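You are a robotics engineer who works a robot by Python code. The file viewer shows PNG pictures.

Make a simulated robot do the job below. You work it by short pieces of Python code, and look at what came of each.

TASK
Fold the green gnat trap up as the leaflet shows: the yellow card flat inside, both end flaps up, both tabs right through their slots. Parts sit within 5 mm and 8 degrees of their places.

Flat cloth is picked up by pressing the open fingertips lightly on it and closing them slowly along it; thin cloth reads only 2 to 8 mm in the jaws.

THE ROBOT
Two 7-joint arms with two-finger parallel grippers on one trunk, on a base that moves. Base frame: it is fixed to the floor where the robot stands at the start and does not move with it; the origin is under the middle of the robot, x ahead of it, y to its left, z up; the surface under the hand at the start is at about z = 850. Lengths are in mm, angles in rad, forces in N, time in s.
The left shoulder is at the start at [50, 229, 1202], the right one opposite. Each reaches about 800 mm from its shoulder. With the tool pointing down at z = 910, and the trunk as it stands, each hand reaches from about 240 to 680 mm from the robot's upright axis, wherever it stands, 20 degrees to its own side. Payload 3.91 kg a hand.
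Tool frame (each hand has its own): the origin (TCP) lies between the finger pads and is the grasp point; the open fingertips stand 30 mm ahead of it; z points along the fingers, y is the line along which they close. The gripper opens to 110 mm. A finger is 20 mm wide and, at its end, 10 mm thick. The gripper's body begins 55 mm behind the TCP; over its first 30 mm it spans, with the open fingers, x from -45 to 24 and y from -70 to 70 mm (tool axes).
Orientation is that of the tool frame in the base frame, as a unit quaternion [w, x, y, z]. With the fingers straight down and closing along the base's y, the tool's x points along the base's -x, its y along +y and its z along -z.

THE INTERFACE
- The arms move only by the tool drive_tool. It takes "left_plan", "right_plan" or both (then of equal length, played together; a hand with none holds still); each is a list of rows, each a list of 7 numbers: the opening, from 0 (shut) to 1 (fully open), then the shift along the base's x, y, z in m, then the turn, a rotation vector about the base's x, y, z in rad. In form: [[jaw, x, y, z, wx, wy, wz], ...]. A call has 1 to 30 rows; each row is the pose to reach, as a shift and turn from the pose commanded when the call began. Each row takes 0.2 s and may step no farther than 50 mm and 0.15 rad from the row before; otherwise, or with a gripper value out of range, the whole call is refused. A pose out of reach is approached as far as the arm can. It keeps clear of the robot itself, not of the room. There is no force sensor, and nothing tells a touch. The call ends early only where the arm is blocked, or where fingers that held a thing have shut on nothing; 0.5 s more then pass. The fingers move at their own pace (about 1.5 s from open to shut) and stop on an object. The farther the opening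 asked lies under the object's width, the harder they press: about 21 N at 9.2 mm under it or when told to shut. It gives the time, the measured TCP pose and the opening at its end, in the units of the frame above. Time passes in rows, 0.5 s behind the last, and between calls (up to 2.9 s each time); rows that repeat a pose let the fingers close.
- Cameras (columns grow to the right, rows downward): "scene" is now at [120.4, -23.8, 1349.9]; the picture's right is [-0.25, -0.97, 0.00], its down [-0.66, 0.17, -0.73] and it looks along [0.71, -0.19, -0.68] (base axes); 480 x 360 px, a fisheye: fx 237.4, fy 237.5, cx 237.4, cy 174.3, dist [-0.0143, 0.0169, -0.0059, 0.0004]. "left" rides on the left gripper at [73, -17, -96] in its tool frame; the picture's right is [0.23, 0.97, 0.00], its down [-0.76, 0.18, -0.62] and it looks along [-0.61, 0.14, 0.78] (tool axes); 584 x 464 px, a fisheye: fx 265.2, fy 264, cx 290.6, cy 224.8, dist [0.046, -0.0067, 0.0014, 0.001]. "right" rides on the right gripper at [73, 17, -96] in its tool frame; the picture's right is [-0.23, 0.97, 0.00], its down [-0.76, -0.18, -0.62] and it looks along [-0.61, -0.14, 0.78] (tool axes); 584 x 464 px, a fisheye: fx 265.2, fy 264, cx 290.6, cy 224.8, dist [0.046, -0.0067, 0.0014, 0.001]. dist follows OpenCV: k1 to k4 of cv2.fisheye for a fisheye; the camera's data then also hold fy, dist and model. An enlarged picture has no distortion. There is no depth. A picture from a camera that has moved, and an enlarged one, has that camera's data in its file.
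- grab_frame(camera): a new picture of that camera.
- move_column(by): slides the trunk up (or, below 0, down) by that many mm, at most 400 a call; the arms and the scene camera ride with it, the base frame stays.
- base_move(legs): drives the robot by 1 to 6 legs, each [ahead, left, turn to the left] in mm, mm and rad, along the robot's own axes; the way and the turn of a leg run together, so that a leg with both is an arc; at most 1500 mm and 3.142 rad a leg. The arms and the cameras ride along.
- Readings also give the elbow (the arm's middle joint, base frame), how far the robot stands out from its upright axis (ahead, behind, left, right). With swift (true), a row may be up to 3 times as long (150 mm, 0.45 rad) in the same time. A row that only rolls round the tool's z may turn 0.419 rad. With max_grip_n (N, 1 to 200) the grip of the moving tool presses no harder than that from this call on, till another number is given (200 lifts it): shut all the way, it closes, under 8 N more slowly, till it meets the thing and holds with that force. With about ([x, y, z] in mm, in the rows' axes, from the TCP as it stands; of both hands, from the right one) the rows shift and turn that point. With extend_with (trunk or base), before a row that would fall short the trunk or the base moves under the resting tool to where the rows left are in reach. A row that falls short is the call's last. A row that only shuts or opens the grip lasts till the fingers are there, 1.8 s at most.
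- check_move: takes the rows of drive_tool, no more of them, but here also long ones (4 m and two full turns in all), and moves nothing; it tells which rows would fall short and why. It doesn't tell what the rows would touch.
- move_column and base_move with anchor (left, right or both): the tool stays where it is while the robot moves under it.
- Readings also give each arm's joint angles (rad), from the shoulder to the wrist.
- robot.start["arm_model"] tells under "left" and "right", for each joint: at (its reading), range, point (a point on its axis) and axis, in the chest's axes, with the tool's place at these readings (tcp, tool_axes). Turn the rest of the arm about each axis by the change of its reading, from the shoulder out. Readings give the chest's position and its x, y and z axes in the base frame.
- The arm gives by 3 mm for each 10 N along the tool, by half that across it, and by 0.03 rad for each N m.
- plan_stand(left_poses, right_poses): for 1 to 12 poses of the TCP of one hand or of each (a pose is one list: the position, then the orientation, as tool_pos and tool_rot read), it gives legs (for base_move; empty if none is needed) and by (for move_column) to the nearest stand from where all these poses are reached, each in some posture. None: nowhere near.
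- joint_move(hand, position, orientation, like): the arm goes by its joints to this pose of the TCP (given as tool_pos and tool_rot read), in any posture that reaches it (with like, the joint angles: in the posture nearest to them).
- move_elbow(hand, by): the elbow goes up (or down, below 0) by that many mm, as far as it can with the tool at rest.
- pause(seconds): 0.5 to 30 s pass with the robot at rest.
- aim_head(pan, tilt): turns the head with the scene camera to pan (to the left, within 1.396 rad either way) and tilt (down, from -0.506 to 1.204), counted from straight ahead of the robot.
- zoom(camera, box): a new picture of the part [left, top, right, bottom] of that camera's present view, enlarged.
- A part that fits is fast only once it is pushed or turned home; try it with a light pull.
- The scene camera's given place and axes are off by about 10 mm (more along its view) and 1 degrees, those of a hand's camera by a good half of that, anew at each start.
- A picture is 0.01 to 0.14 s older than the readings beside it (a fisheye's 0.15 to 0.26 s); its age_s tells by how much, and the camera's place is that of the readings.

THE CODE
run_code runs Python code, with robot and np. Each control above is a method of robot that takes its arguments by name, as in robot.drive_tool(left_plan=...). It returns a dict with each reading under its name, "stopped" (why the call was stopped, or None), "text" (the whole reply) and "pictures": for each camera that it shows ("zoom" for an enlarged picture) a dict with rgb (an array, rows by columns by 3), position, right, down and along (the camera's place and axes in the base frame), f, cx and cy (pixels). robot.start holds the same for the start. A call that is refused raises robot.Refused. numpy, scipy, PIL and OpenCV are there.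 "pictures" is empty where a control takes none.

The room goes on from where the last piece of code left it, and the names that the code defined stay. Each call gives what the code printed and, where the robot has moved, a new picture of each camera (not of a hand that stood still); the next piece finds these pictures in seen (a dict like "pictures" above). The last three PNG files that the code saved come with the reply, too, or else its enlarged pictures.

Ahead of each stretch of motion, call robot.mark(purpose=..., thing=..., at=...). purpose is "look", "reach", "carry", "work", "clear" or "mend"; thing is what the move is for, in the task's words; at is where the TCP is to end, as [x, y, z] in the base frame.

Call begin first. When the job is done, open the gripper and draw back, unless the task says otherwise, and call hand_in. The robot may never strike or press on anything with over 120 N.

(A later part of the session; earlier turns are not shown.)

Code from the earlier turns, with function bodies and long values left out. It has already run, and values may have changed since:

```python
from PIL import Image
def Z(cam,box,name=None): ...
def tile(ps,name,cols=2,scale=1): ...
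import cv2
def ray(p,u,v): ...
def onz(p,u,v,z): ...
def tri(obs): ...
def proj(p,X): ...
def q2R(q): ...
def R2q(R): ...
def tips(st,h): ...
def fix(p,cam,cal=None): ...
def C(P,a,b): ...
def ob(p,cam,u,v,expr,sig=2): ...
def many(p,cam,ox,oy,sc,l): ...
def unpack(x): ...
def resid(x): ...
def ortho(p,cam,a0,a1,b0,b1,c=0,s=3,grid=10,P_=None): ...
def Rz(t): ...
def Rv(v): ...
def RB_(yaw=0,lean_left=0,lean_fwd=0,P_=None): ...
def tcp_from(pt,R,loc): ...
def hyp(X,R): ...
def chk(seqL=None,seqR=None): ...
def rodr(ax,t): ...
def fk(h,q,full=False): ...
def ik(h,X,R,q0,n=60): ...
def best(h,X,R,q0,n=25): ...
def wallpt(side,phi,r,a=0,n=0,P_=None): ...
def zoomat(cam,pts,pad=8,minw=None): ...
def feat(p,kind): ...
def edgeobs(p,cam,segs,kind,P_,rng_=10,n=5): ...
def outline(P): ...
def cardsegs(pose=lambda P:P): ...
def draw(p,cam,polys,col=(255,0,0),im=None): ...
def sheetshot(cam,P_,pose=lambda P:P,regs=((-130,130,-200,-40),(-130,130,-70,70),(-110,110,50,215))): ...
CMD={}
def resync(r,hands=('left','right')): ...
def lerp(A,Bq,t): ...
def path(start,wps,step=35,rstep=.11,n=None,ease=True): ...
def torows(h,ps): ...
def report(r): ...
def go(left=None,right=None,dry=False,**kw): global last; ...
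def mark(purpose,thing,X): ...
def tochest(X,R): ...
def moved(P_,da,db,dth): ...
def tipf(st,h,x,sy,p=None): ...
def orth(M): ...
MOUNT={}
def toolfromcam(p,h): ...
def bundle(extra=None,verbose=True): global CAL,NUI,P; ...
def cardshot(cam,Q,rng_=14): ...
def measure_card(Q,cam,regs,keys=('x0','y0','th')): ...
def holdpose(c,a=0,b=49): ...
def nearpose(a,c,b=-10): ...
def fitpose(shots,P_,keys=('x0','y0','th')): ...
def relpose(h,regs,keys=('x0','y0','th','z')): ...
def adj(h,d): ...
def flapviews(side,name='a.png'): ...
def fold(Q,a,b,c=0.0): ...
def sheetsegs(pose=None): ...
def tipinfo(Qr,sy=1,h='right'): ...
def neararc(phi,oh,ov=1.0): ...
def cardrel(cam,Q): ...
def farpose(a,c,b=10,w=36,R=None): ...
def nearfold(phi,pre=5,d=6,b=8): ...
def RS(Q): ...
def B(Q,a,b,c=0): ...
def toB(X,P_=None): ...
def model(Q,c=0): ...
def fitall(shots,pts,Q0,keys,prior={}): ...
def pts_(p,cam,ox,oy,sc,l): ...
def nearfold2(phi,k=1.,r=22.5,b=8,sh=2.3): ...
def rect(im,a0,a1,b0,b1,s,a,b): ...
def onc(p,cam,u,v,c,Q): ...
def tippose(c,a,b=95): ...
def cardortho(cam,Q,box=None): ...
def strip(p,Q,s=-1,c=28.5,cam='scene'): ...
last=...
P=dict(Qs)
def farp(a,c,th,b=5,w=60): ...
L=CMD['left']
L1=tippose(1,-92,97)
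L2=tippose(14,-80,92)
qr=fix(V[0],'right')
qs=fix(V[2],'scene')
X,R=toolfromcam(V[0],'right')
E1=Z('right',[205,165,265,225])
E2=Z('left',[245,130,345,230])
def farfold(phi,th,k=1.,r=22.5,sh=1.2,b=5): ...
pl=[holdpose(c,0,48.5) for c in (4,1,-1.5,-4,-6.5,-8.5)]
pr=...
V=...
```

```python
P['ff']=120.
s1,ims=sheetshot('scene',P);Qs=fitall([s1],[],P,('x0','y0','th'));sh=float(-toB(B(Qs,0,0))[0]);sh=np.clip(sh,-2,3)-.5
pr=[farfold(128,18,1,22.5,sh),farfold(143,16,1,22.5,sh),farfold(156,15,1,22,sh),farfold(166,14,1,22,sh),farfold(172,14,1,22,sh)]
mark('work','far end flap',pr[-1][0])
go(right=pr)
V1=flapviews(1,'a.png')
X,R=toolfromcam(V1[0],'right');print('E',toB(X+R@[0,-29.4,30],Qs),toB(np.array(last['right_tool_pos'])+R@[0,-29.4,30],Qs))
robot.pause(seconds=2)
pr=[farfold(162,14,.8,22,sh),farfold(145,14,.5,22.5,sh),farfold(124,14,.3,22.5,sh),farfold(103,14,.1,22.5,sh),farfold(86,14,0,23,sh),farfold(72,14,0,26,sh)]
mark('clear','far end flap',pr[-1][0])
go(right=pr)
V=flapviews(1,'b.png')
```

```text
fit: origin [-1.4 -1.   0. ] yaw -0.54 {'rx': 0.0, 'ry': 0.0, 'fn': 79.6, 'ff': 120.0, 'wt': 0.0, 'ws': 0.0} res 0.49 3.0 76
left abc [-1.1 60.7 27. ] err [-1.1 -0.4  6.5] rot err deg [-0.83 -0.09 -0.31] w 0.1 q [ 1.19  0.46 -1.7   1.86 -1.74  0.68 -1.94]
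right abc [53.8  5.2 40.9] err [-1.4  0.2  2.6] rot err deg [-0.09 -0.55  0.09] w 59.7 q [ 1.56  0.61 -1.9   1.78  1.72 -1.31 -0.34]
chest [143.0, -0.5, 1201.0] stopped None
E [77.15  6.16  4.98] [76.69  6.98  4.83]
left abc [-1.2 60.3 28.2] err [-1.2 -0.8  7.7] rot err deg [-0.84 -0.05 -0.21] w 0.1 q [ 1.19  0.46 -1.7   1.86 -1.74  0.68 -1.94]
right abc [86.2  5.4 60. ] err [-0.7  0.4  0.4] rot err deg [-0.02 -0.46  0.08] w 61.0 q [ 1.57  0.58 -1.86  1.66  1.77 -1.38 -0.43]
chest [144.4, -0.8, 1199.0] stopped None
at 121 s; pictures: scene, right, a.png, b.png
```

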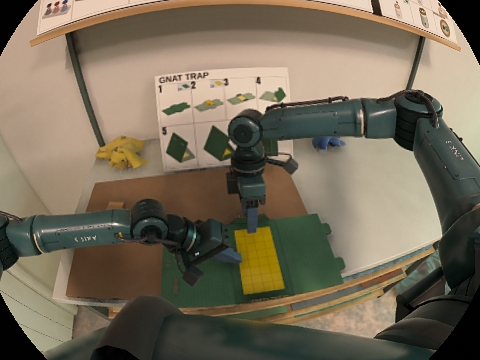

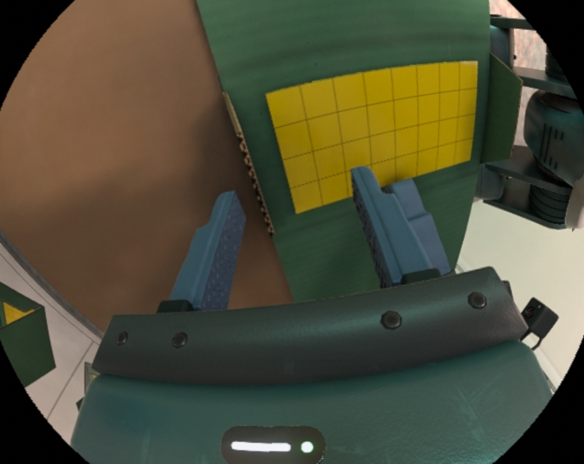

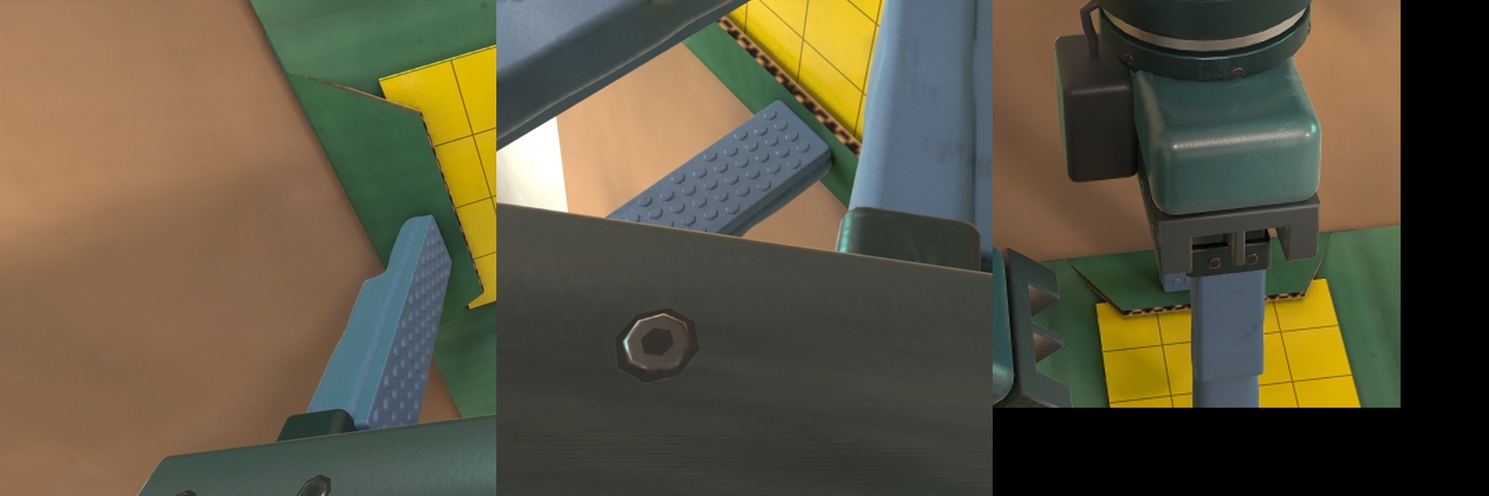

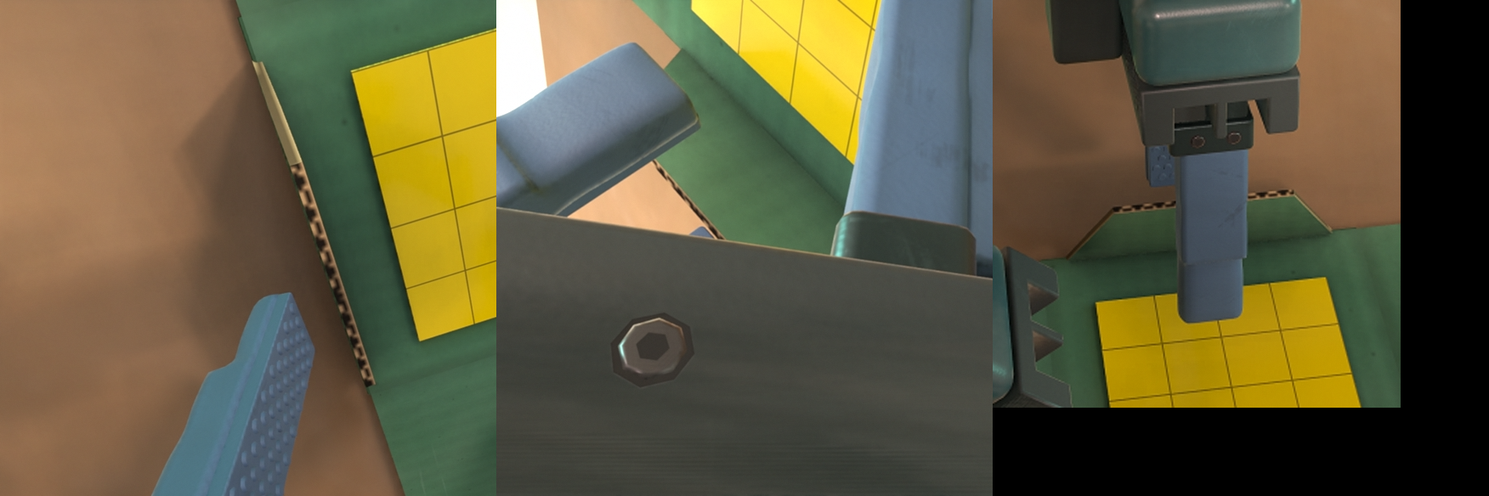

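```python
P['ff']=90.
s1,ims=sheetshot('scene',P);Qs=fitall([s1],[],P,('x0','y0','th'))
for nm,u,v,c in [('in base',262,63,0),('out base',253,61,0),('in top',302,162,28.5),('out top',290,165,28.5),('in top+',375,385,28.5),('out top+',366,388,28.5)]:
    print(nm,onc(V[0],'right',u/.85,v/.85,c,Qs))
for nm,u,v,c in [('in base',1068,260,0),('in base',1333,232,0),('in top',1114,213,28.5),('in top',1294,194,28.5)]: print('scene',nm,onc(V[2],'scene',u/.85-1168,v/.85,c,Qs))
N=zoomat('scene',[B(Qs,-105,62),B(Qs,-95,-62,30)],pad=1,minw=20)
tile([strip(N,Qs),strip(V[0],Qs,1,cam='right'),strip(V[0],Qs,1,0,cam='right')],'a.png',1)
Image.fromarray(cardortho('scene',Qs)).save('b.png')
```

```text
fit: origin [-0.5 -1.1  0. ] yaw -0.59 {'rx': 0.0, 'ry': 0.0, 'fn': 79.6, 'ff': 90.0, 'wt': 0.0, 'ws': 0.0} res 0.61 3.1 76
in base [101.45 -50.48   0.  ]
out base [103.35 -51.39   0.  ]
in top [ 99.25 -33.54  28.5 ]
out top [101.95 -33.65  28.5 ]
in top+ [99.38 32.56 28.5 ]
out top+ [102.16  32.61  28.5 ]
scene in base [98.89 49.71  0.  ]
scene in base [ 99.24 -51.17   0.  ]
scene in top [96.95 32.62 28.5 ]
scene in top [ 97.37 -33.46  28.5 ]
at 121 s; pictures: a.png, b.png
```

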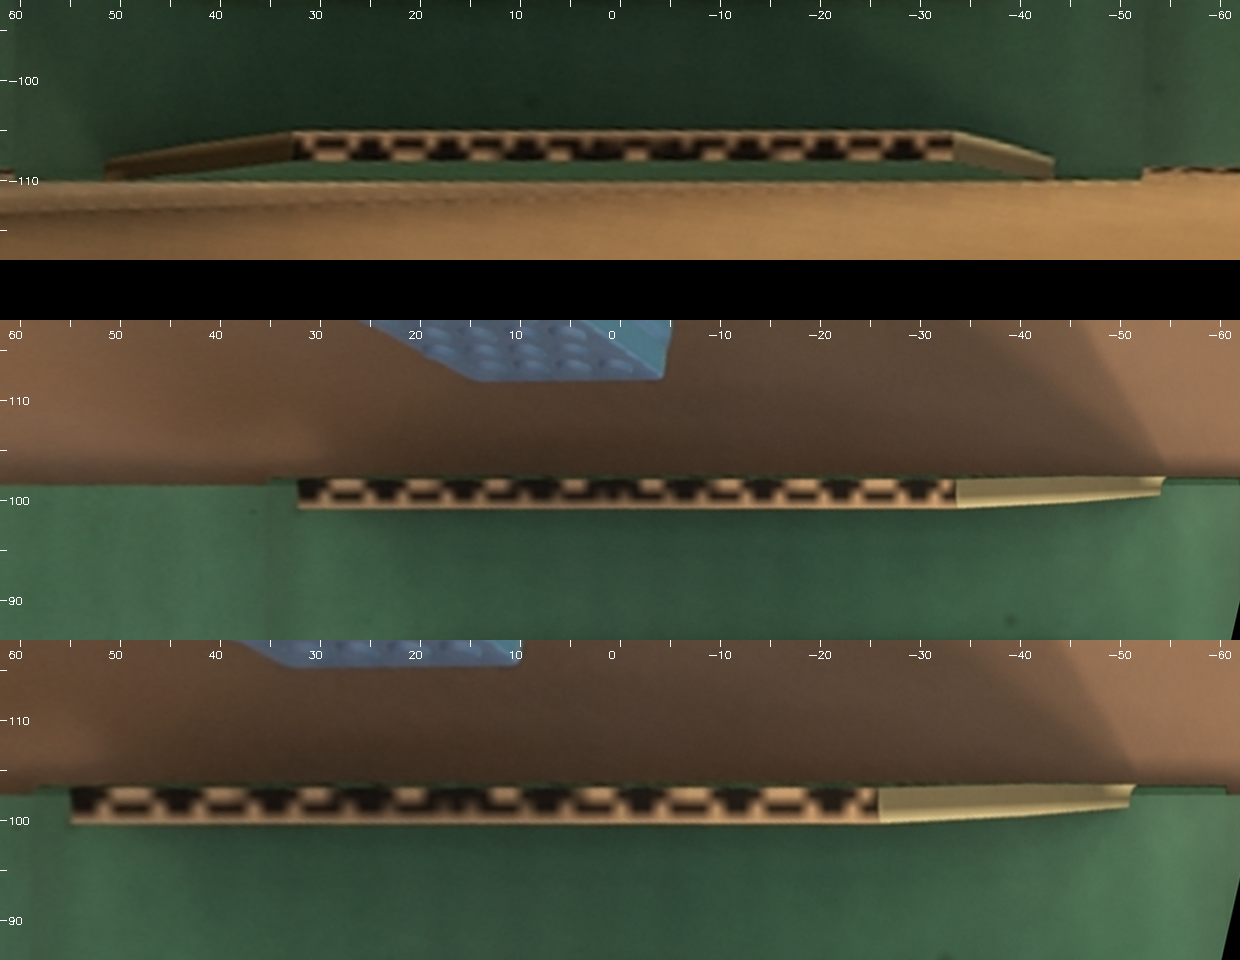

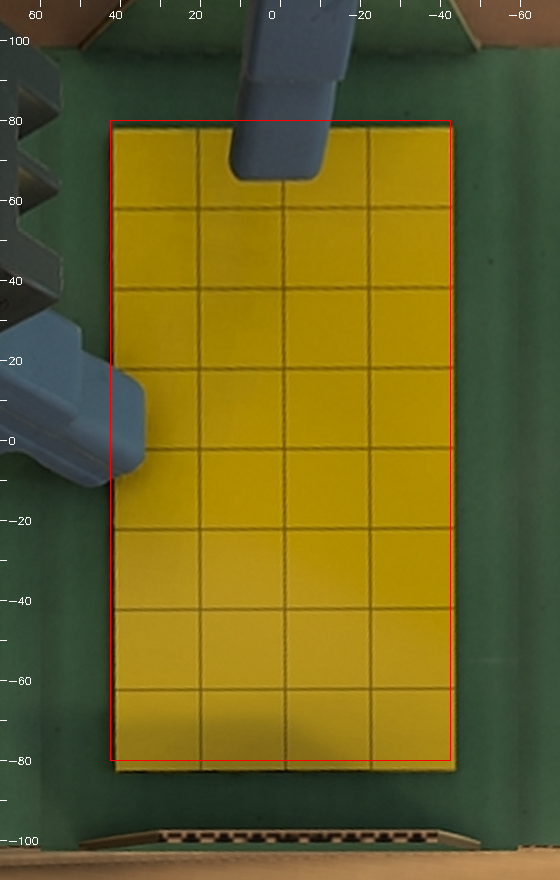

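```python
P=dict(Qs);P['ff']=94.
def nearp(a,c,th,b=0,w=70):
    R=RB_(90,0,-th);return (tcp_from(B(P,a,b,c),R,[0,w/2,30]),R,w/110)
def nearfold3(phi,th,k=1.,r=22.5,sh=-.3):
    f=np.radians(phi)
    return nearp(-100.2+sh-r*np.cos(f)+(k*4.8-1.5)*np.sin(f),-1.0+r*np.sin(f)+(k*1.6-1.5)*np.cos(f),th)
pr=path(CMD['right'],[farp(106,38,13),farp(85,44,9,-4),(B(P,0,-18,74),RB_(90),.6),nearp(-95,42,4,-4),nearp(-113,37,5),nearp(-113,23,6)],step=26)
pr2=[nearp(-110,21.5,6),nearfold3(82,7,.1),nearfold3(100,9,.5),nearfold3(120,11,.8),nearfold3(140,13,.9),nearfold3(155,14,1,22),nearfold3(165,15,1,21.5),nearfold3(171,15,1,21.5)]
print([toB(X+R@[0,j*55,30]).round(0).tolist() for X,R,j in pr])
go(right=pr+pr2,dry=True)
```

```text
[[49.0, 6.0, 45.0], [39.0, 2.0, 52.0], [17.0, -6.0, 52.0], [-7.0, -12.0, 48.0], [-30.0, -17.0, 44.0], [-54.0, -13.0, 43.0], [-79.0, -8.0, 43.0], [-102.0, -2.0, 40.0], [-113.0, 0.0, 31.0], [-113.0, -0.0, 23.0]]
18 rows: every row is in reach
at 121 s; pictures: scene
```

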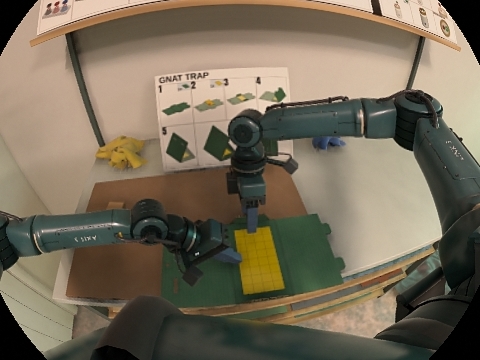

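```python
pr=[farp(108,29,14),farp(107,37,13),farp(99,43,11,2)]+path(farp(99,43,11,2),[(B(P,0,-18,76),RB_(90),.6),nearp(-103,43,4,-3)],n=7,ease=False)+[nearp(-113,38,5),nearp(-115,30,6),nearp(-114,23,6)]
mark('mend','near end flap',pr2[-1][0])
go(right=pr+pr2)
V1=flapviews(-1,'a.png')
X,R=toolfromcam(V1[0],'right');print('E',toB(X+R@[0,35,30]),toB(np.array(last['right_tool_pos'])+R@[0,35,30]))
robot.pause(seconds=1.7)
pr=[nearfold3(162,15,.8,22),nearfold3(145,14,.5),nearfold3(124,12,.3),nearfold3(103,10,.1),nearfold3(86,8,0,23),nearfold3(72,6,0,26)]
mark('clear','near end flap',pr[-1][0])
go(right=pr)
V=flapviews(-1,'b.png')
tile([strip(V[0],P,-1,cam='right'),strip(V[0],P,-1,0,cam='right')],'c.png',1)
```

```text
left abc [-0.8 61.2 28.2] err [-0.7 -1.   7.7] rot err deg [-0.81 -0.2  -0.27] w 0.1 q [ 1.18  0.46 -1.7   1.86 -1.75  0.68 -1.94]
right abc [-51.3  -0.8  45.2] err [ 1.4 -0.8  4.9] rot err deg [-0.1  -0.23  0.21] w 70.2 q [ 1.55  0.62 -2.06  2.45  0.92 -1.4   0.51]
chest [144.5, -0.6, 1201.1] stopped None
E [-77.62  -0.95   6.19] [-77.22  -0.87   7.07]
left abc [-0.5 61.3 26.4] err [-0.4 -0.9  5.9] rot err deg [-0.81 -0.2  -0.27] w 0.1 q [ 1.19  0.46 -1.7   1.86 -1.74  0.68 -1.94]
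right abc [-78.2  -0.9  56.9] err [ 0.1 -0.9  0.1] rot err deg [ 0.19 -0.24  0.13] w 71.0 q [ 1.59  0.64 -2.    2.47  1.14 -1.34  0.45]
chest [144.5, -1.4, 1199.3] stopped None
at 129 s; pictures: scene, right, a.png, b.png, c.png
```

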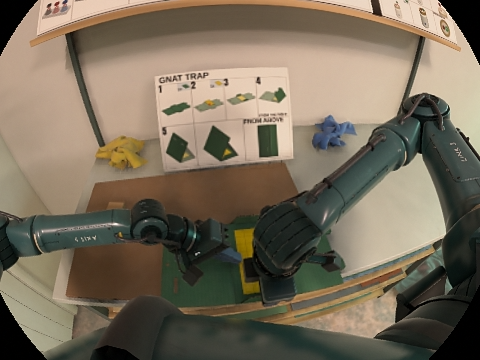

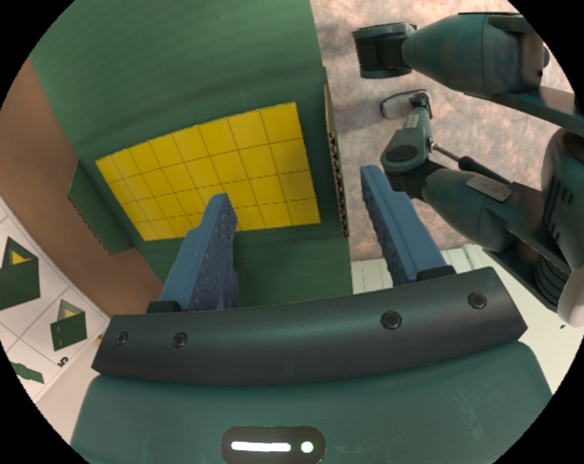

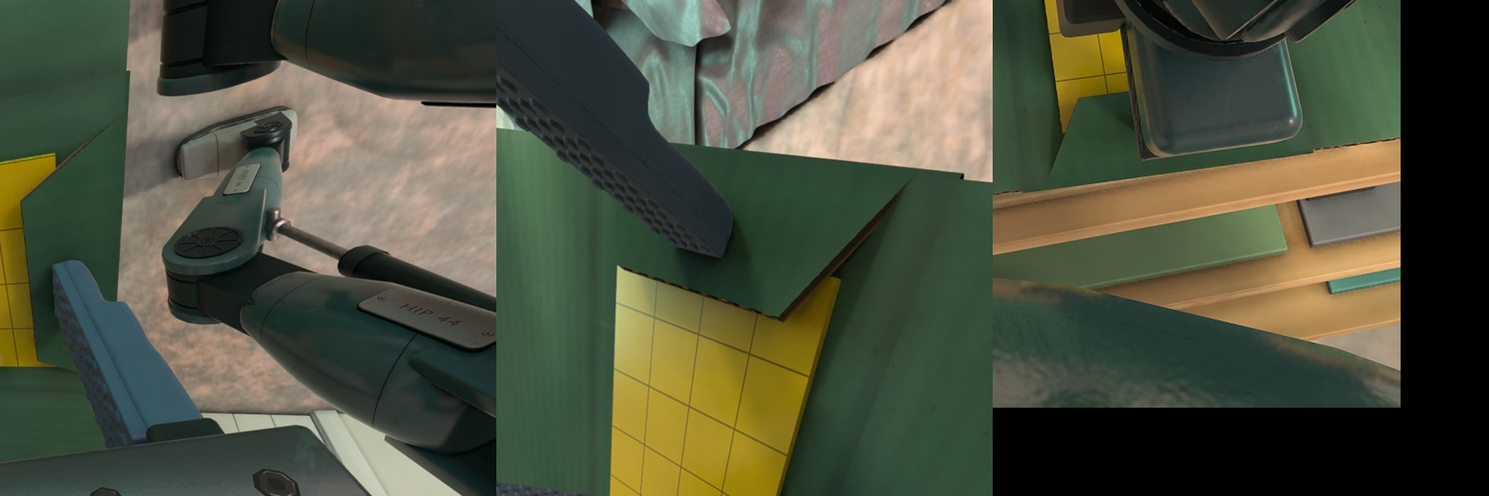

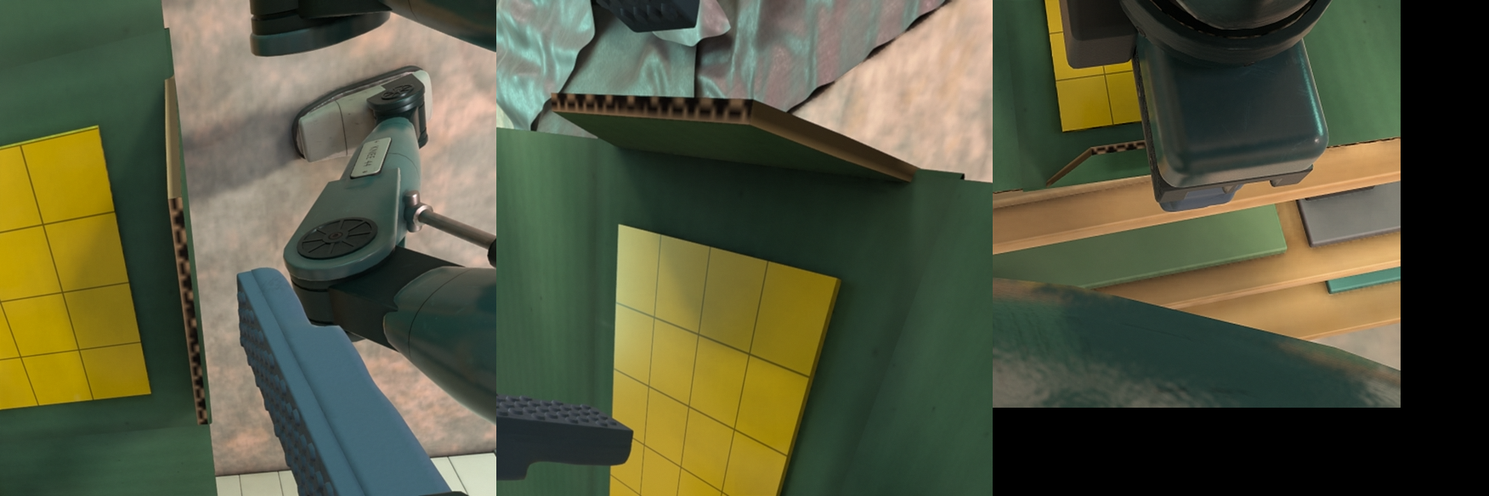

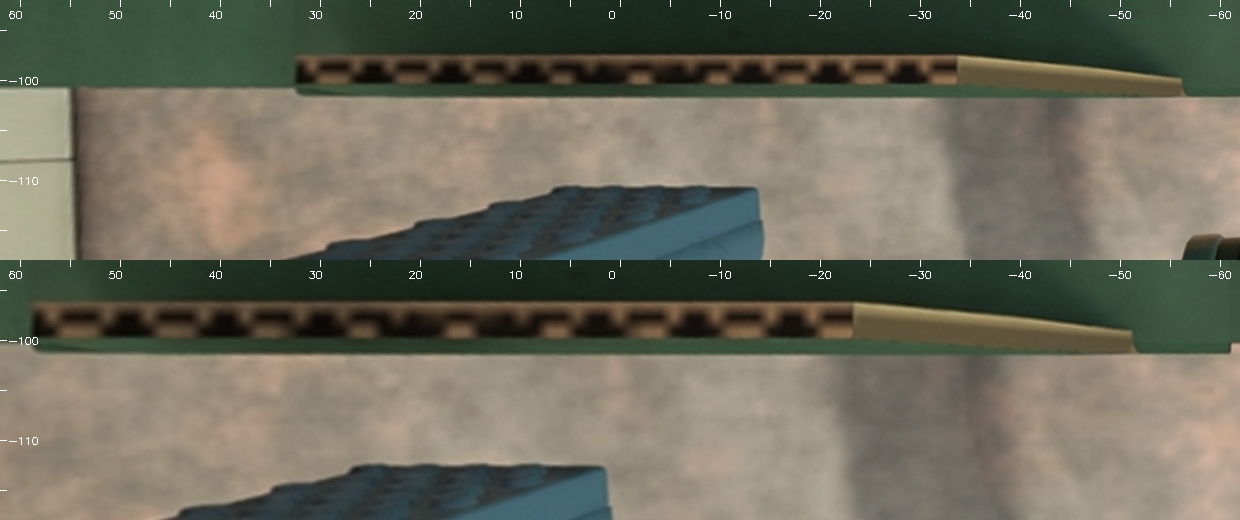

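```python
P['fn']=93.
def tabp(b,c,th,a=0,w=30):
    R=RB_(90,-th);return (tcp_from(B(P,a,b,c),R,[-10,0,30]),R,w/110)
def wallE(phi,th,d,L):
    f=np.radians(phi);t=np.radians(th)
    if phi<=90-th: return np.array([60+L*np.cos(f)+1.5*np.sin(f)-d*np.sin(t),-1.3+L*np.sin(f)-1.5*np.cos(f)-d*np.cos(t)])
    return np.array([60+(L-d)*np.cos(f)+1.5*np.sin(f),-1.3+(L-d)*np.sin(f)-1.5*np.cos(f)])
def tabfold(phi,th,d,pre,a=0,w=30):
    E=wallE(phi,th,d,117.3);return tabp(-E[0]+pre,E[1],th,a,w)
pr=[nearp(-111,31,6),nearp(-110,40,5,-6)]
pr+=path(pr[-1],[(B(P,-60,-50,74),RB_(90,-3,-3),.5),tabp(-170,18,15,-4),tabp(-182,8,17)],n=8,ease=False)+[tabp(-182,0,17),tabp(-181,-6,17)]
fold1=[tabfold(*x) for x in [(0,17,5,0),(0,17,5,3),(2,17,5,5),(6,19,5,5),(12,22,6,5),(20,26,8,4.5),(30,30,10,4)]]
fold2=[tabfold(*x) for x in [(37,32,11,3.5),(46,34,13,3),(57,35,15,2.5),(69,35,17,2),(81,35,19,2),(93,35,21,2),(104,35,23,1.5),(114,35,24,1.5),(121,35,25,1.5)]]
go(right=pr+fold1+fold2,dry=True)
mark('reach','tab wall',pr[-1][0])
if go(right=pr):
    s1,ims=sheetshot('scene',P);Qs=fitall([s1],[],P,('x0','y0','th'))
    Qr,i2=relpose('right',((-105,-10,-200,-120),(10,105,-200,-100)))
    X,R=toolfromcam(robot.grab_frame(camera='right')['pictures']['right'],'right');print('E',toB(X+R@[-10,0,30],Qr),toB(np.array(last['right_tool_pos'])+R@[-10,0,30],Qs))
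    tile(i2+[ims[1]],'a.png',3,.8)
```

```text
28 rows: every row is in reach
left abc [-0.4 61.3 26.4] err [-0.3 -0.9  5.9] rot err deg [-0.79 -0.27 -0.12] w 0.1 q [ 1.19  0.46 -1.7   1.86 -1.75  0.68 -1.94]
right abc [  -0.8 -200.4   20.6] err [-0.8 -1.1  0.8] rot err deg [ 0.19 -0.28 -0.04] w 28.8 q [ 1.58  1.53 -2.07  2.13  1.54 -0.96 -0.9 ]
chest [144.5, -1.4, 1199.3] stopped None
fit: origin [ 0.4 -0.1  0. ] yaw -0.14 {'rx': 0.0, 'ry': 0.0, 'fn': 93.0, 'ff': 94.0, 'wt': 0.0, 'ws': 0.0} res 0.64 8.8 88
right tcp in sheet by cam [  -0.38 -200.52   19.7 ] cmd [  -0.   -199.33   19.77] read [  -0.79 -200.43   20.6 ] sheet [ 2.53 -0.88  0.13] -0.07 0.18 14
E [  -0.28 -182.08   -5.99] [  -0.64 -181.86   -5.09]
at 132 s; pictures: scene, right, a.png
```

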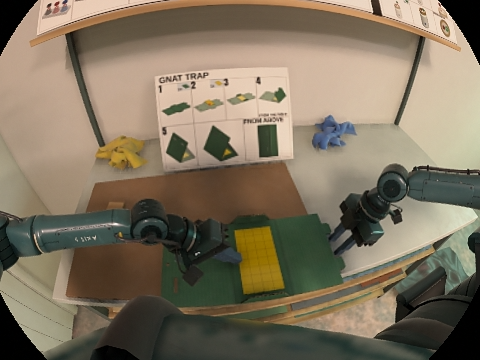

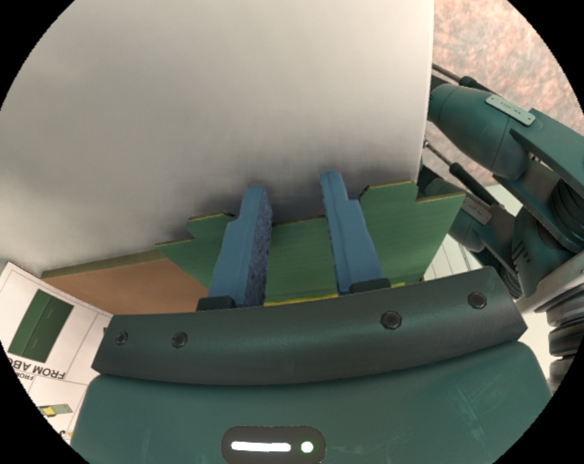

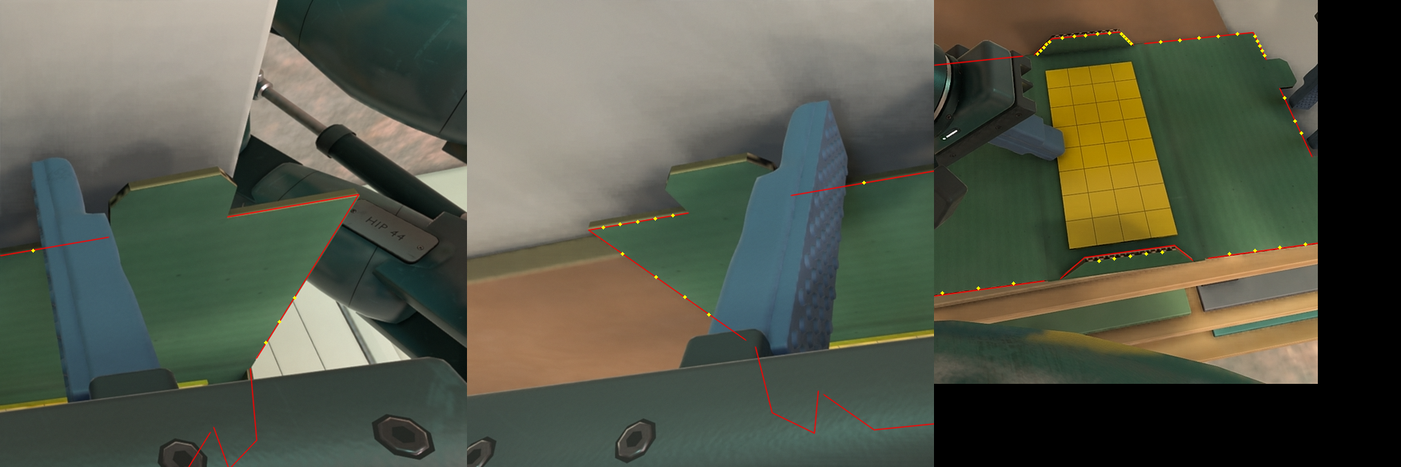

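```python
P=dict(Qs)
def flapstrips(Q,name='b.png'):
    N=zoomat('scene',[B(Q,-105,62),B(Q,-95,-62,30)],pad=1,minw=20);F=zoomat('scene',[B(Q,95,62),B(Q,105,-62,30)],pad=1,minw=20)
    tile([strip(N,Q)[:220],strip(N,Q,-1,0)[:220],strip(F,Q,1)[100:],strip(F,Q,1,0)[100:]],name,1)
flapstrips(P)
adj('right',[0,-.8,.3])
fold1=[tabfold(*x) for x in [(0,17,5,-1),(0,17,5,3),(2,17,5,5),(6,19,5,5),(12,22,6,5),(20,26,8,4.5),(30,30,10,4)]]
mark('work','tab wall',fold1[-1][0])
go(right=fold1)
```

```text
left abc [-0.4 63.7 26.4] err [0.2 1.3 5.9] rot err deg [-0.5  -0.43 -0.04] w 0.1 q [ 1.19  0.46 -1.7   1.86 -1.75  0.68 -1.93]
right abc [   0.7 -175.3   68.6] err [0.7 1.7 0.2] rot err deg [-0.   -0.23  0.24] w 28.7 q [ 1.61  1.61 -1.99  2.15  1.84 -0.96 -1.08]
chest [144.5, -1.3, 1199.3] stopped None
at 134 s; pictures: scene, right, b.png
```

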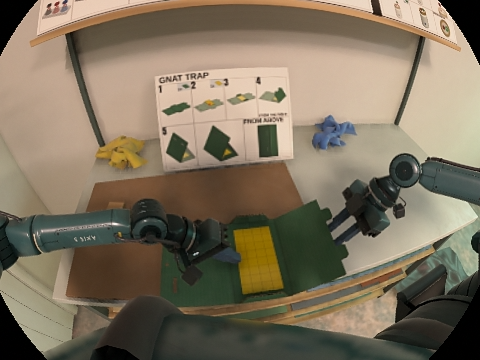

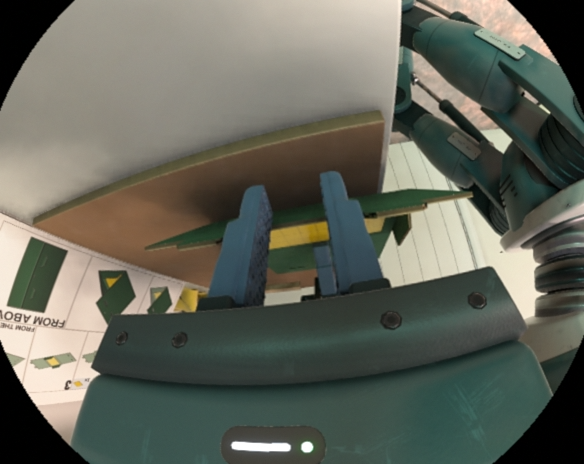

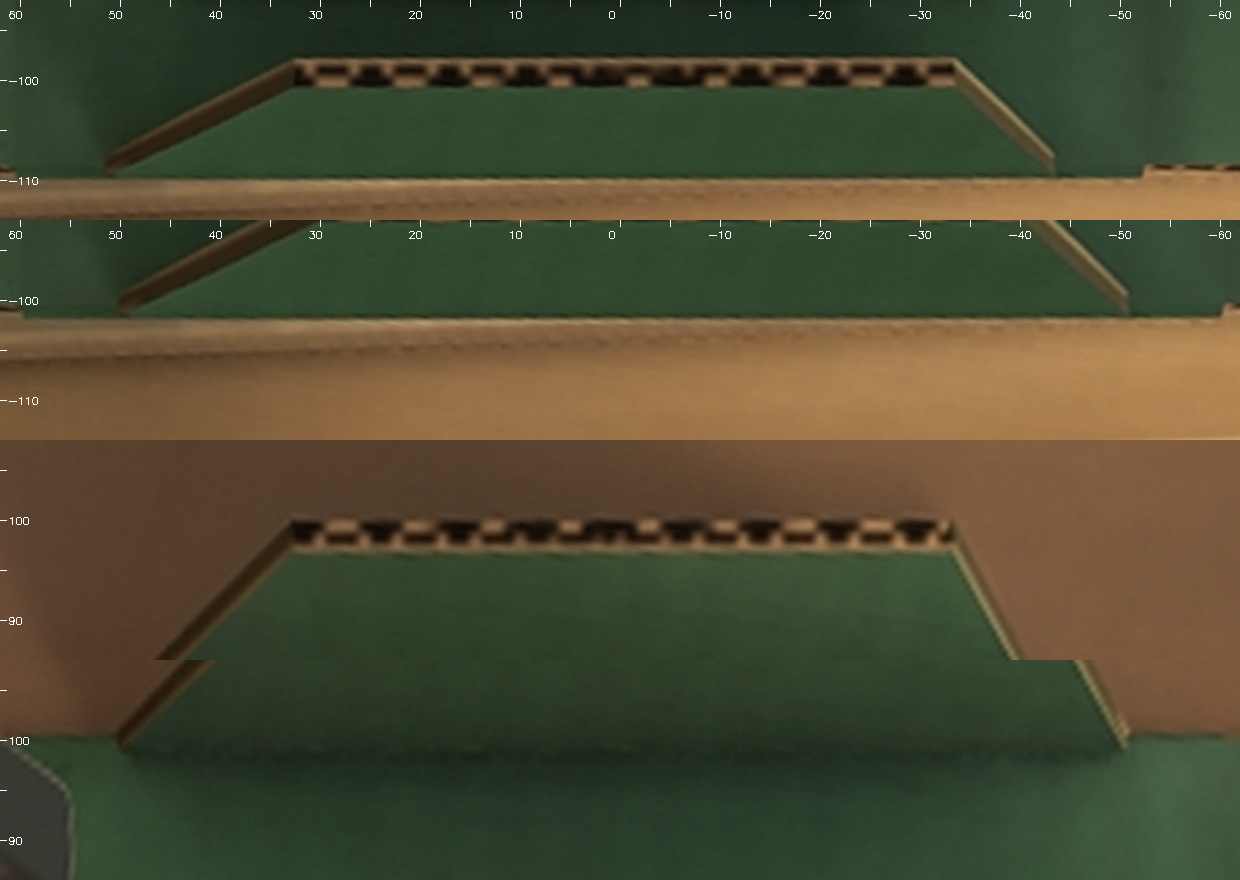

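```python
def overview(Q,name='a.png',cams=('scene','left','right'),sc=1.0):
    pts=np.concatenate([np.array(p) for p in model(Q)]);ps=[];ims=[]
    for cam in cams:
        p=zoomat('scene',pts,pad=4) if cam=='scene' else robot.grab_frame(camera=cam)['pictures'][cam]
        ps.append(p);ims.append(draw(p,cam,model(Q)))
    tile(ims,name,len(cams),sc);return ps
O1=zoomat('scene',[B(P,a,b,c) for a in (-105,105) for b,c in ((60,0),(-180,70))],pad=2)
O2=robot.grab_frame(camera='left')['pictures']['left']
tile([cv2.resize(O1['rgb'],(960,960),interpolation=cv2.INTER_CUBIC)],'a.png',1);tile([O2],'b.png',1)
```

```text
at 134 s; pictures: a.png, b.png
```

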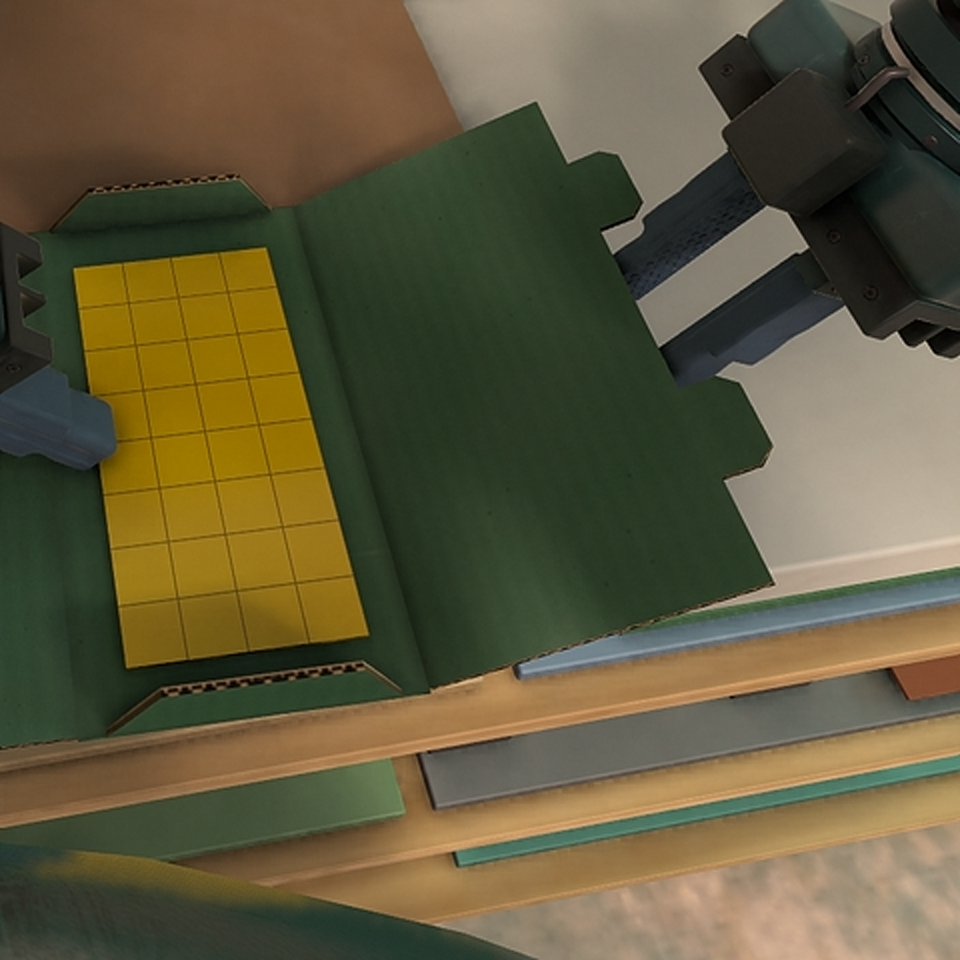

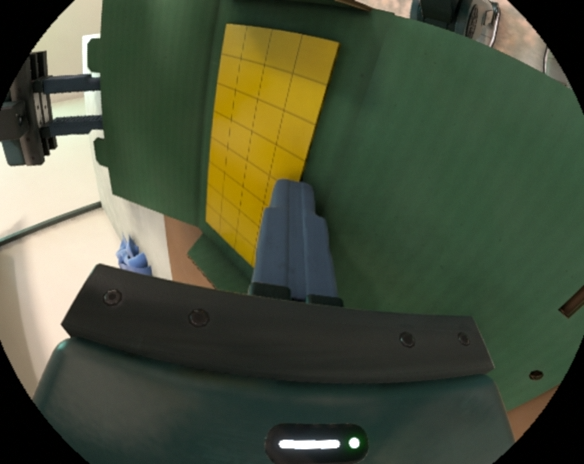

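```python
fold2=[tabfold(*x) for x in [(35,31,11,3.5),(44,34,13,3),(56,35,15,2.5),(69,35,17,2),(82,35,19,2),(95,35,21,2),(106,35,23,1.5),(115,35,24,1.5),(120,35,25,1.5)]]
mark('work','tab wall',fold2[-1][0])
go(right=fold2)
Q=moved(P,0,1.5,0);Q['wt']=120.
ps=overview(Q,sc=.85)
```

```text
left abc [-0.2 63.4 26.4] err [0.4 1.1 5.9] rot err deg [-0.51 -0.36 -0.18] w 0.1 q [ 1.18  0.46 -1.7   1.86 -1.75  0.68 -1.94]
right abc [  1.2 -39.6  98.2] err [ 1.2 -0.5 -0. ] rot err deg [ 0.07 -0.14 -0.03] w 28.7 q [ 1.7   1.26 -2.04  2.29  1.69 -0.74 -0.56]
chest [144.4, -0.7, 1200.8] stopped None
at 136 s; pictures: scene, right, a.png
```

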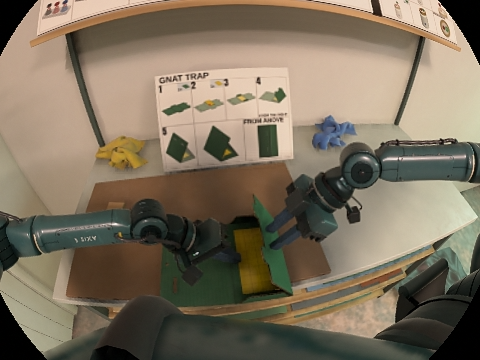

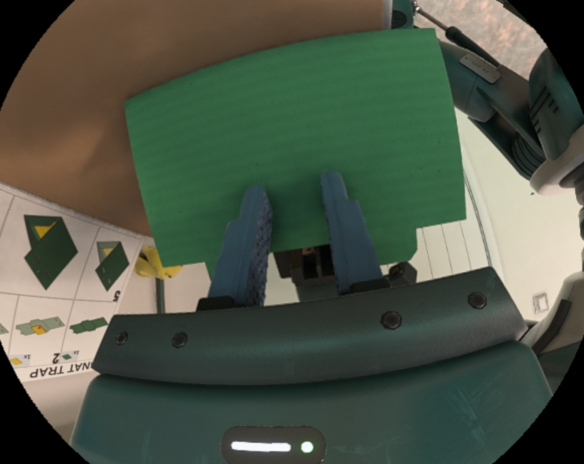

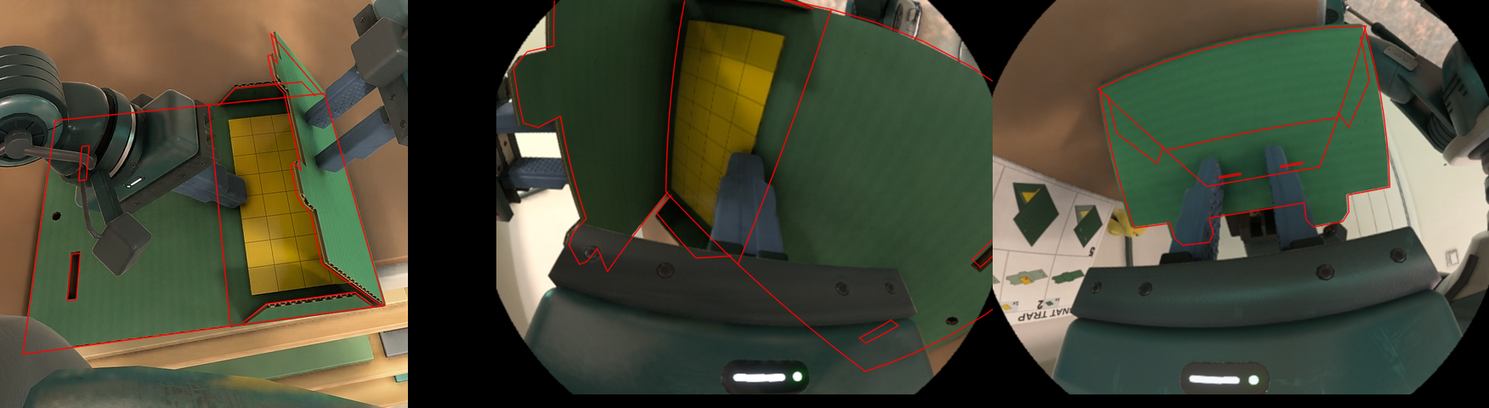

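```python
pr=[tabfold(*x) for x in [(116,35,25,1.5),(107,35,24,1),(94,35,22,.5),(80,34,19,0),(66,32,15,0),(56,30,10,0),(52,29,8,0)]]
mark('clear','tab wall',pr[-1][0])
go(right=pr)
Q['wt']=60.
for it in range(3):
    s1,ims=sheetshot('scene',Q);Q=fitall([s1],[],Q,('x0','y0','th','wt'))
ps=overview(Q,sc=.85)
```

```text
left abc [-0.3 63.2 26.4] err [0.4 0.8 5.9] rot err deg [-0.77 -0.37 -0.08] w 0.1 q [ 1.18  0.46 -1.7   1.86 -1.75  0.68 -1.94]
right abc [  -0.6 -152.9  105. ] err [-0.6 -0.1  0.4] rot err deg [ 0.05 -0.09 -0.02] w 28.8 q [ 1.71  1.59 -1.96  2.23  1.82 -1.04 -0.93]
chest [144.5, -0.7, 1200.8] stopped None
fit: origin [0.4 1.5 0. ] yaw -0.19 {'rx': 0.0, 'ry': 0.0, 'fn': 93.0, 'ff': 94.0, 'wt': 57.6, 'ws': 0.0} res 0.76 8.6 78
fit: origin [0.3 1.6 0. ] yaw -0.21 {'rx': 0.0, 'ry': 0.0, 'fn': 93.0, 'ff': 94.0, 'wt': 57.7, 'ws': 0.0} res 0.77 7.5 74
fit: origin [0.3 1.6 0. ] yaw -0.22 {'rx': 0.0, 'ry': 0.0, 'fn': 93.0, 'ff': 94.0, 'wt': 57.6, 'ws': 0.0} res 0.78 7.7 74
at 138 s; pictures: scene, right, a.png
```

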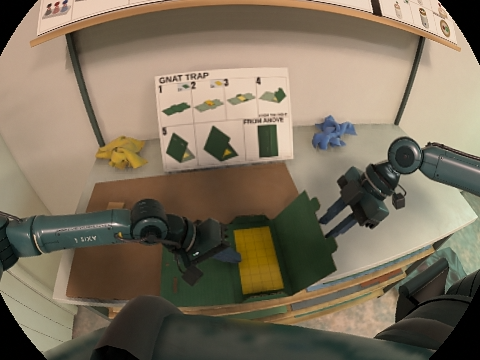

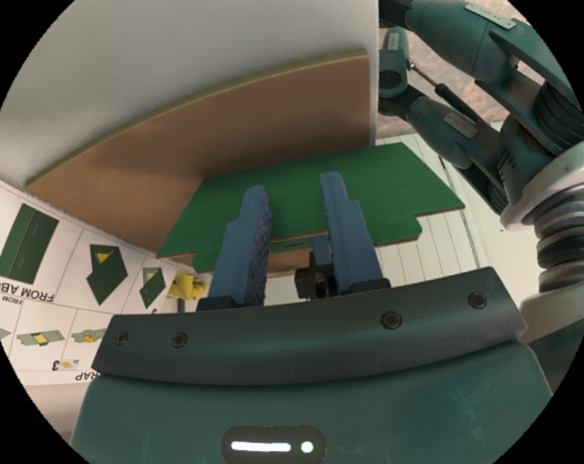

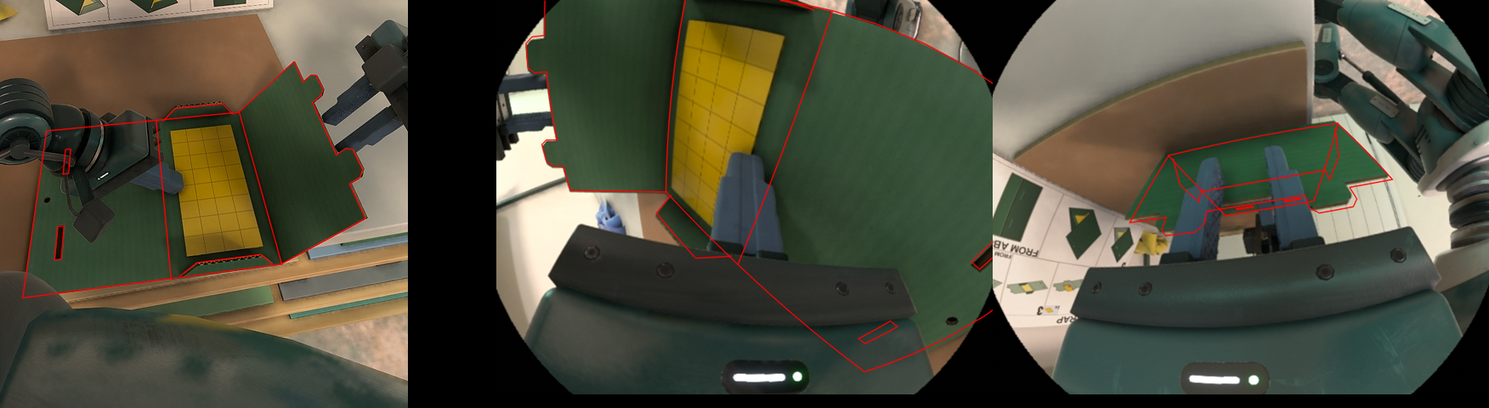

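```python
P=dict(Q)
def handboxes(h,w):
    bx=[]
    def add(x0,x1,y0,y1,z0,z1): bx.append((np.array([x0+x1,y0+y1,z0+z1])/2,np.eye(3),np.abs(np.array([x1-x0,y1-y0,z1-z0]))/2))
    for s in (-1,1): add(-10,10,s*w/2,s*(w/2+10),8,30)
    for s in (-1,1): add(-10,10,s*w/2,s*(w/2+15),-55,8)
    add(-24,24,-60,60,-72,-55);add(-23,23,-57,57,-112,-72);add(-45,-22,-19,19,-112,-68);add(-36,36,-36,36,-190,-112)
    t,M=MOUNT[h];bx.append((t-M[:,2]*13,M,np.array([13,13,13.])))
    p0=t-M[:,2]*18;p1=np.array([34,t[1]*.45,-125.]);d=(p1-p0)/np.linalg.norm(p1-p0);y=M[:,0]-d*(M[:,0]@d);y/=np.linalg.norm(y)
    bx.append(((p0+p1)/2,np.stack([d,y,np.cross(d,y)],1),np.array([np.linalg.norm(p1-p0)/2,7,4])))
    return bx
BN=['f-','f+','F-','F+','rail','house','box','flange','cam','brk']
def boxlines(h,X,R,w):
    L=[]
    for c,M,e in handboxes(h,w):
        V_=[X+R@(c+M@(e*[i,j,k])) for i in (-1,1) for j in (-1,1) for k in (-1,1)]
        L+=[[V_[a],V_[b]] for a in range(8) for b in range(a) if bin(a^b).count('1')==1]
    return L
def panelpts(Q):
    o={}
    aa=np.linspace(-100,100,41)
    o['tab']=np.array([fold(Q,a,b,-1.5) for a in aa for b in np.linspace(-61,-177.3,24)]+[fold(Q,m+a,b,-1.5) for m in (-50,50) for a in np.linspace(-16,16,7) for b in np.linspace(-180,-197,5)])
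    o['slot']=np.array([fold(Q,a,b,-1.5) for a in aa for b in np.linspace(61,212.3,31)])
    o['flap']=np.array([fold(Q,s*(101.1+29*t),b*(50-17*t),-1.5) for s in (-1,1) for t in np.linspace(0,1,7) for b in np.linspace(-1,1,21)])
    o['card']=np.array([B(Q,a-2,b-1,1.2) for a in np.linspace(-80,80,33) for b in np.linspace(-41,41,18)])
    return o
def clearance(h,pose,pp):
    X,R,j=pose;out={}
    for k,pts in pp.items():
        l=(pts-X)@R;ds=[np.linalg.norm(np.maximum(np.abs((l-c)@M)-e,0),axis=1).min()-1.5 for c,M,e in handboxes(h,j*110)]
        i=int(np.argmin(ds[:4]));i2=4+int(np.argmin(ds[4:]));out[k]=f'{BN[i]} {ds[i]:.0f}/{BN[i2]} {ds[i2]:.0f}'
    return out
H1=zoomat('scene',[CMD['right'][0]+CMD['right'][1]@np.array(v) for v in [(0,0,30),(100,20,-130),(-45,60,-130),(-45,-60,-130)]],pad=4)
H2=zoomat('scene',[CMD['left'][0]+CMD['left'][1]@np.array(v) for v in [(0,0,30),(100,-20,-130),(-45,60,-130),(-45,-60,-130)]],pad=4)
tile([draw(H1,'scene',boxlines('right',CMD['right'][0],CMD['right'][1],29)),draw(H2,'scene',boxlines('left',np.array(last['left_tool_pos']),CMD['left'][1],0))],'a.png',2,1.5)
pp=panelpts(P)
def rhold(c,th,a,b=-49.5,w=0):
    R=RB_(90,-th);return (tcp_from(B(P,a,b,c),R,[10,0,30]),R,w/110)
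for a in (-45,-20,17):
    for th in (18,22,26,30): print(a,th,clearance('right',rhold(0,th,a),pp))
```

```text
-45 18 {'tab': 'f- 9/cam 5', 'slot': 'f- 90/rail 138', 'flap': 'F+ 37/rail 62', 'card': 'f+ -0/rail 85'}
-45 22 {'tab': 'f- 9/brk 8', 'slot': 'f+ 91/rail 143', 'flap': 'F+ 38/rail 63', 'card': 'f- 0/rail 85'}
-45 26 {'tab': 'f- 9/flange 1', 'slot': 'f- 92/rail 148', 'flap': 'F+ 38/rail 65', 'card': 'f+ 1/rail 86'}
-45 30 {'tab': 'f- 8/rail -2', 'slot': 'f+ 92/rail 153', 'flap': 'F+ 38/rail 67', 'card': 'f+ 1/rail 86'}
-20 18 {'tab': 'f- 9/cam 5', 'slot': 'f- 90/rail 138', 'flap': 'F+ 62/rail 64', 'card': 'f+ -0/rail 85'}
-20 22 {'tab': 'f- 9/brk 8', 'slot': 'f- 91/rail 143', 'flap': 'F+ 62/rail 66', 'card': 'f- 0/rail 85'}
-20 26 {'tab': 'f- 9/flange 1', 'slot': 'f- 92/rail 148', 'flap': 'F+ 63/rail 68', 'card': 'f+ 1/rail 86'}
-20 30 {'tab': 'f- 8/rail -2', 'slot': 'f- 92/rail 153', 'flap': 'F+ 63/rail 70', 'card': 'f+ 1/rail 86'}
17 18 {'tab': 'f+ 9/rail 16', 'slot': 'f+ 90/rail 138', 'flap': 'F- 65/rail 65', 'card': 'f- -0/rail 85'}
17 22 {'tab': 'f+ 9/flange 9', 'slot': 'f+ 91/rail 143', 'flap': 'F- 65/rail 67', 'card': 'f+ 0/rail 85'}
17 26 {'tab': 'f+ 9/flange 1', 'slot': 'f+ 92/rail 148', 'flap': 'F- 65/rail 69', 'card': 'f- 1/rail 86'}
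17 30 {'tab': 'f+ 8/rail -2', 'slot': 'f+ 92/rail 153', 'flap': 'F- 65/rail 70', 'card': 'f- 1/rail 86'}
at 138 s; pictures: a.png
```

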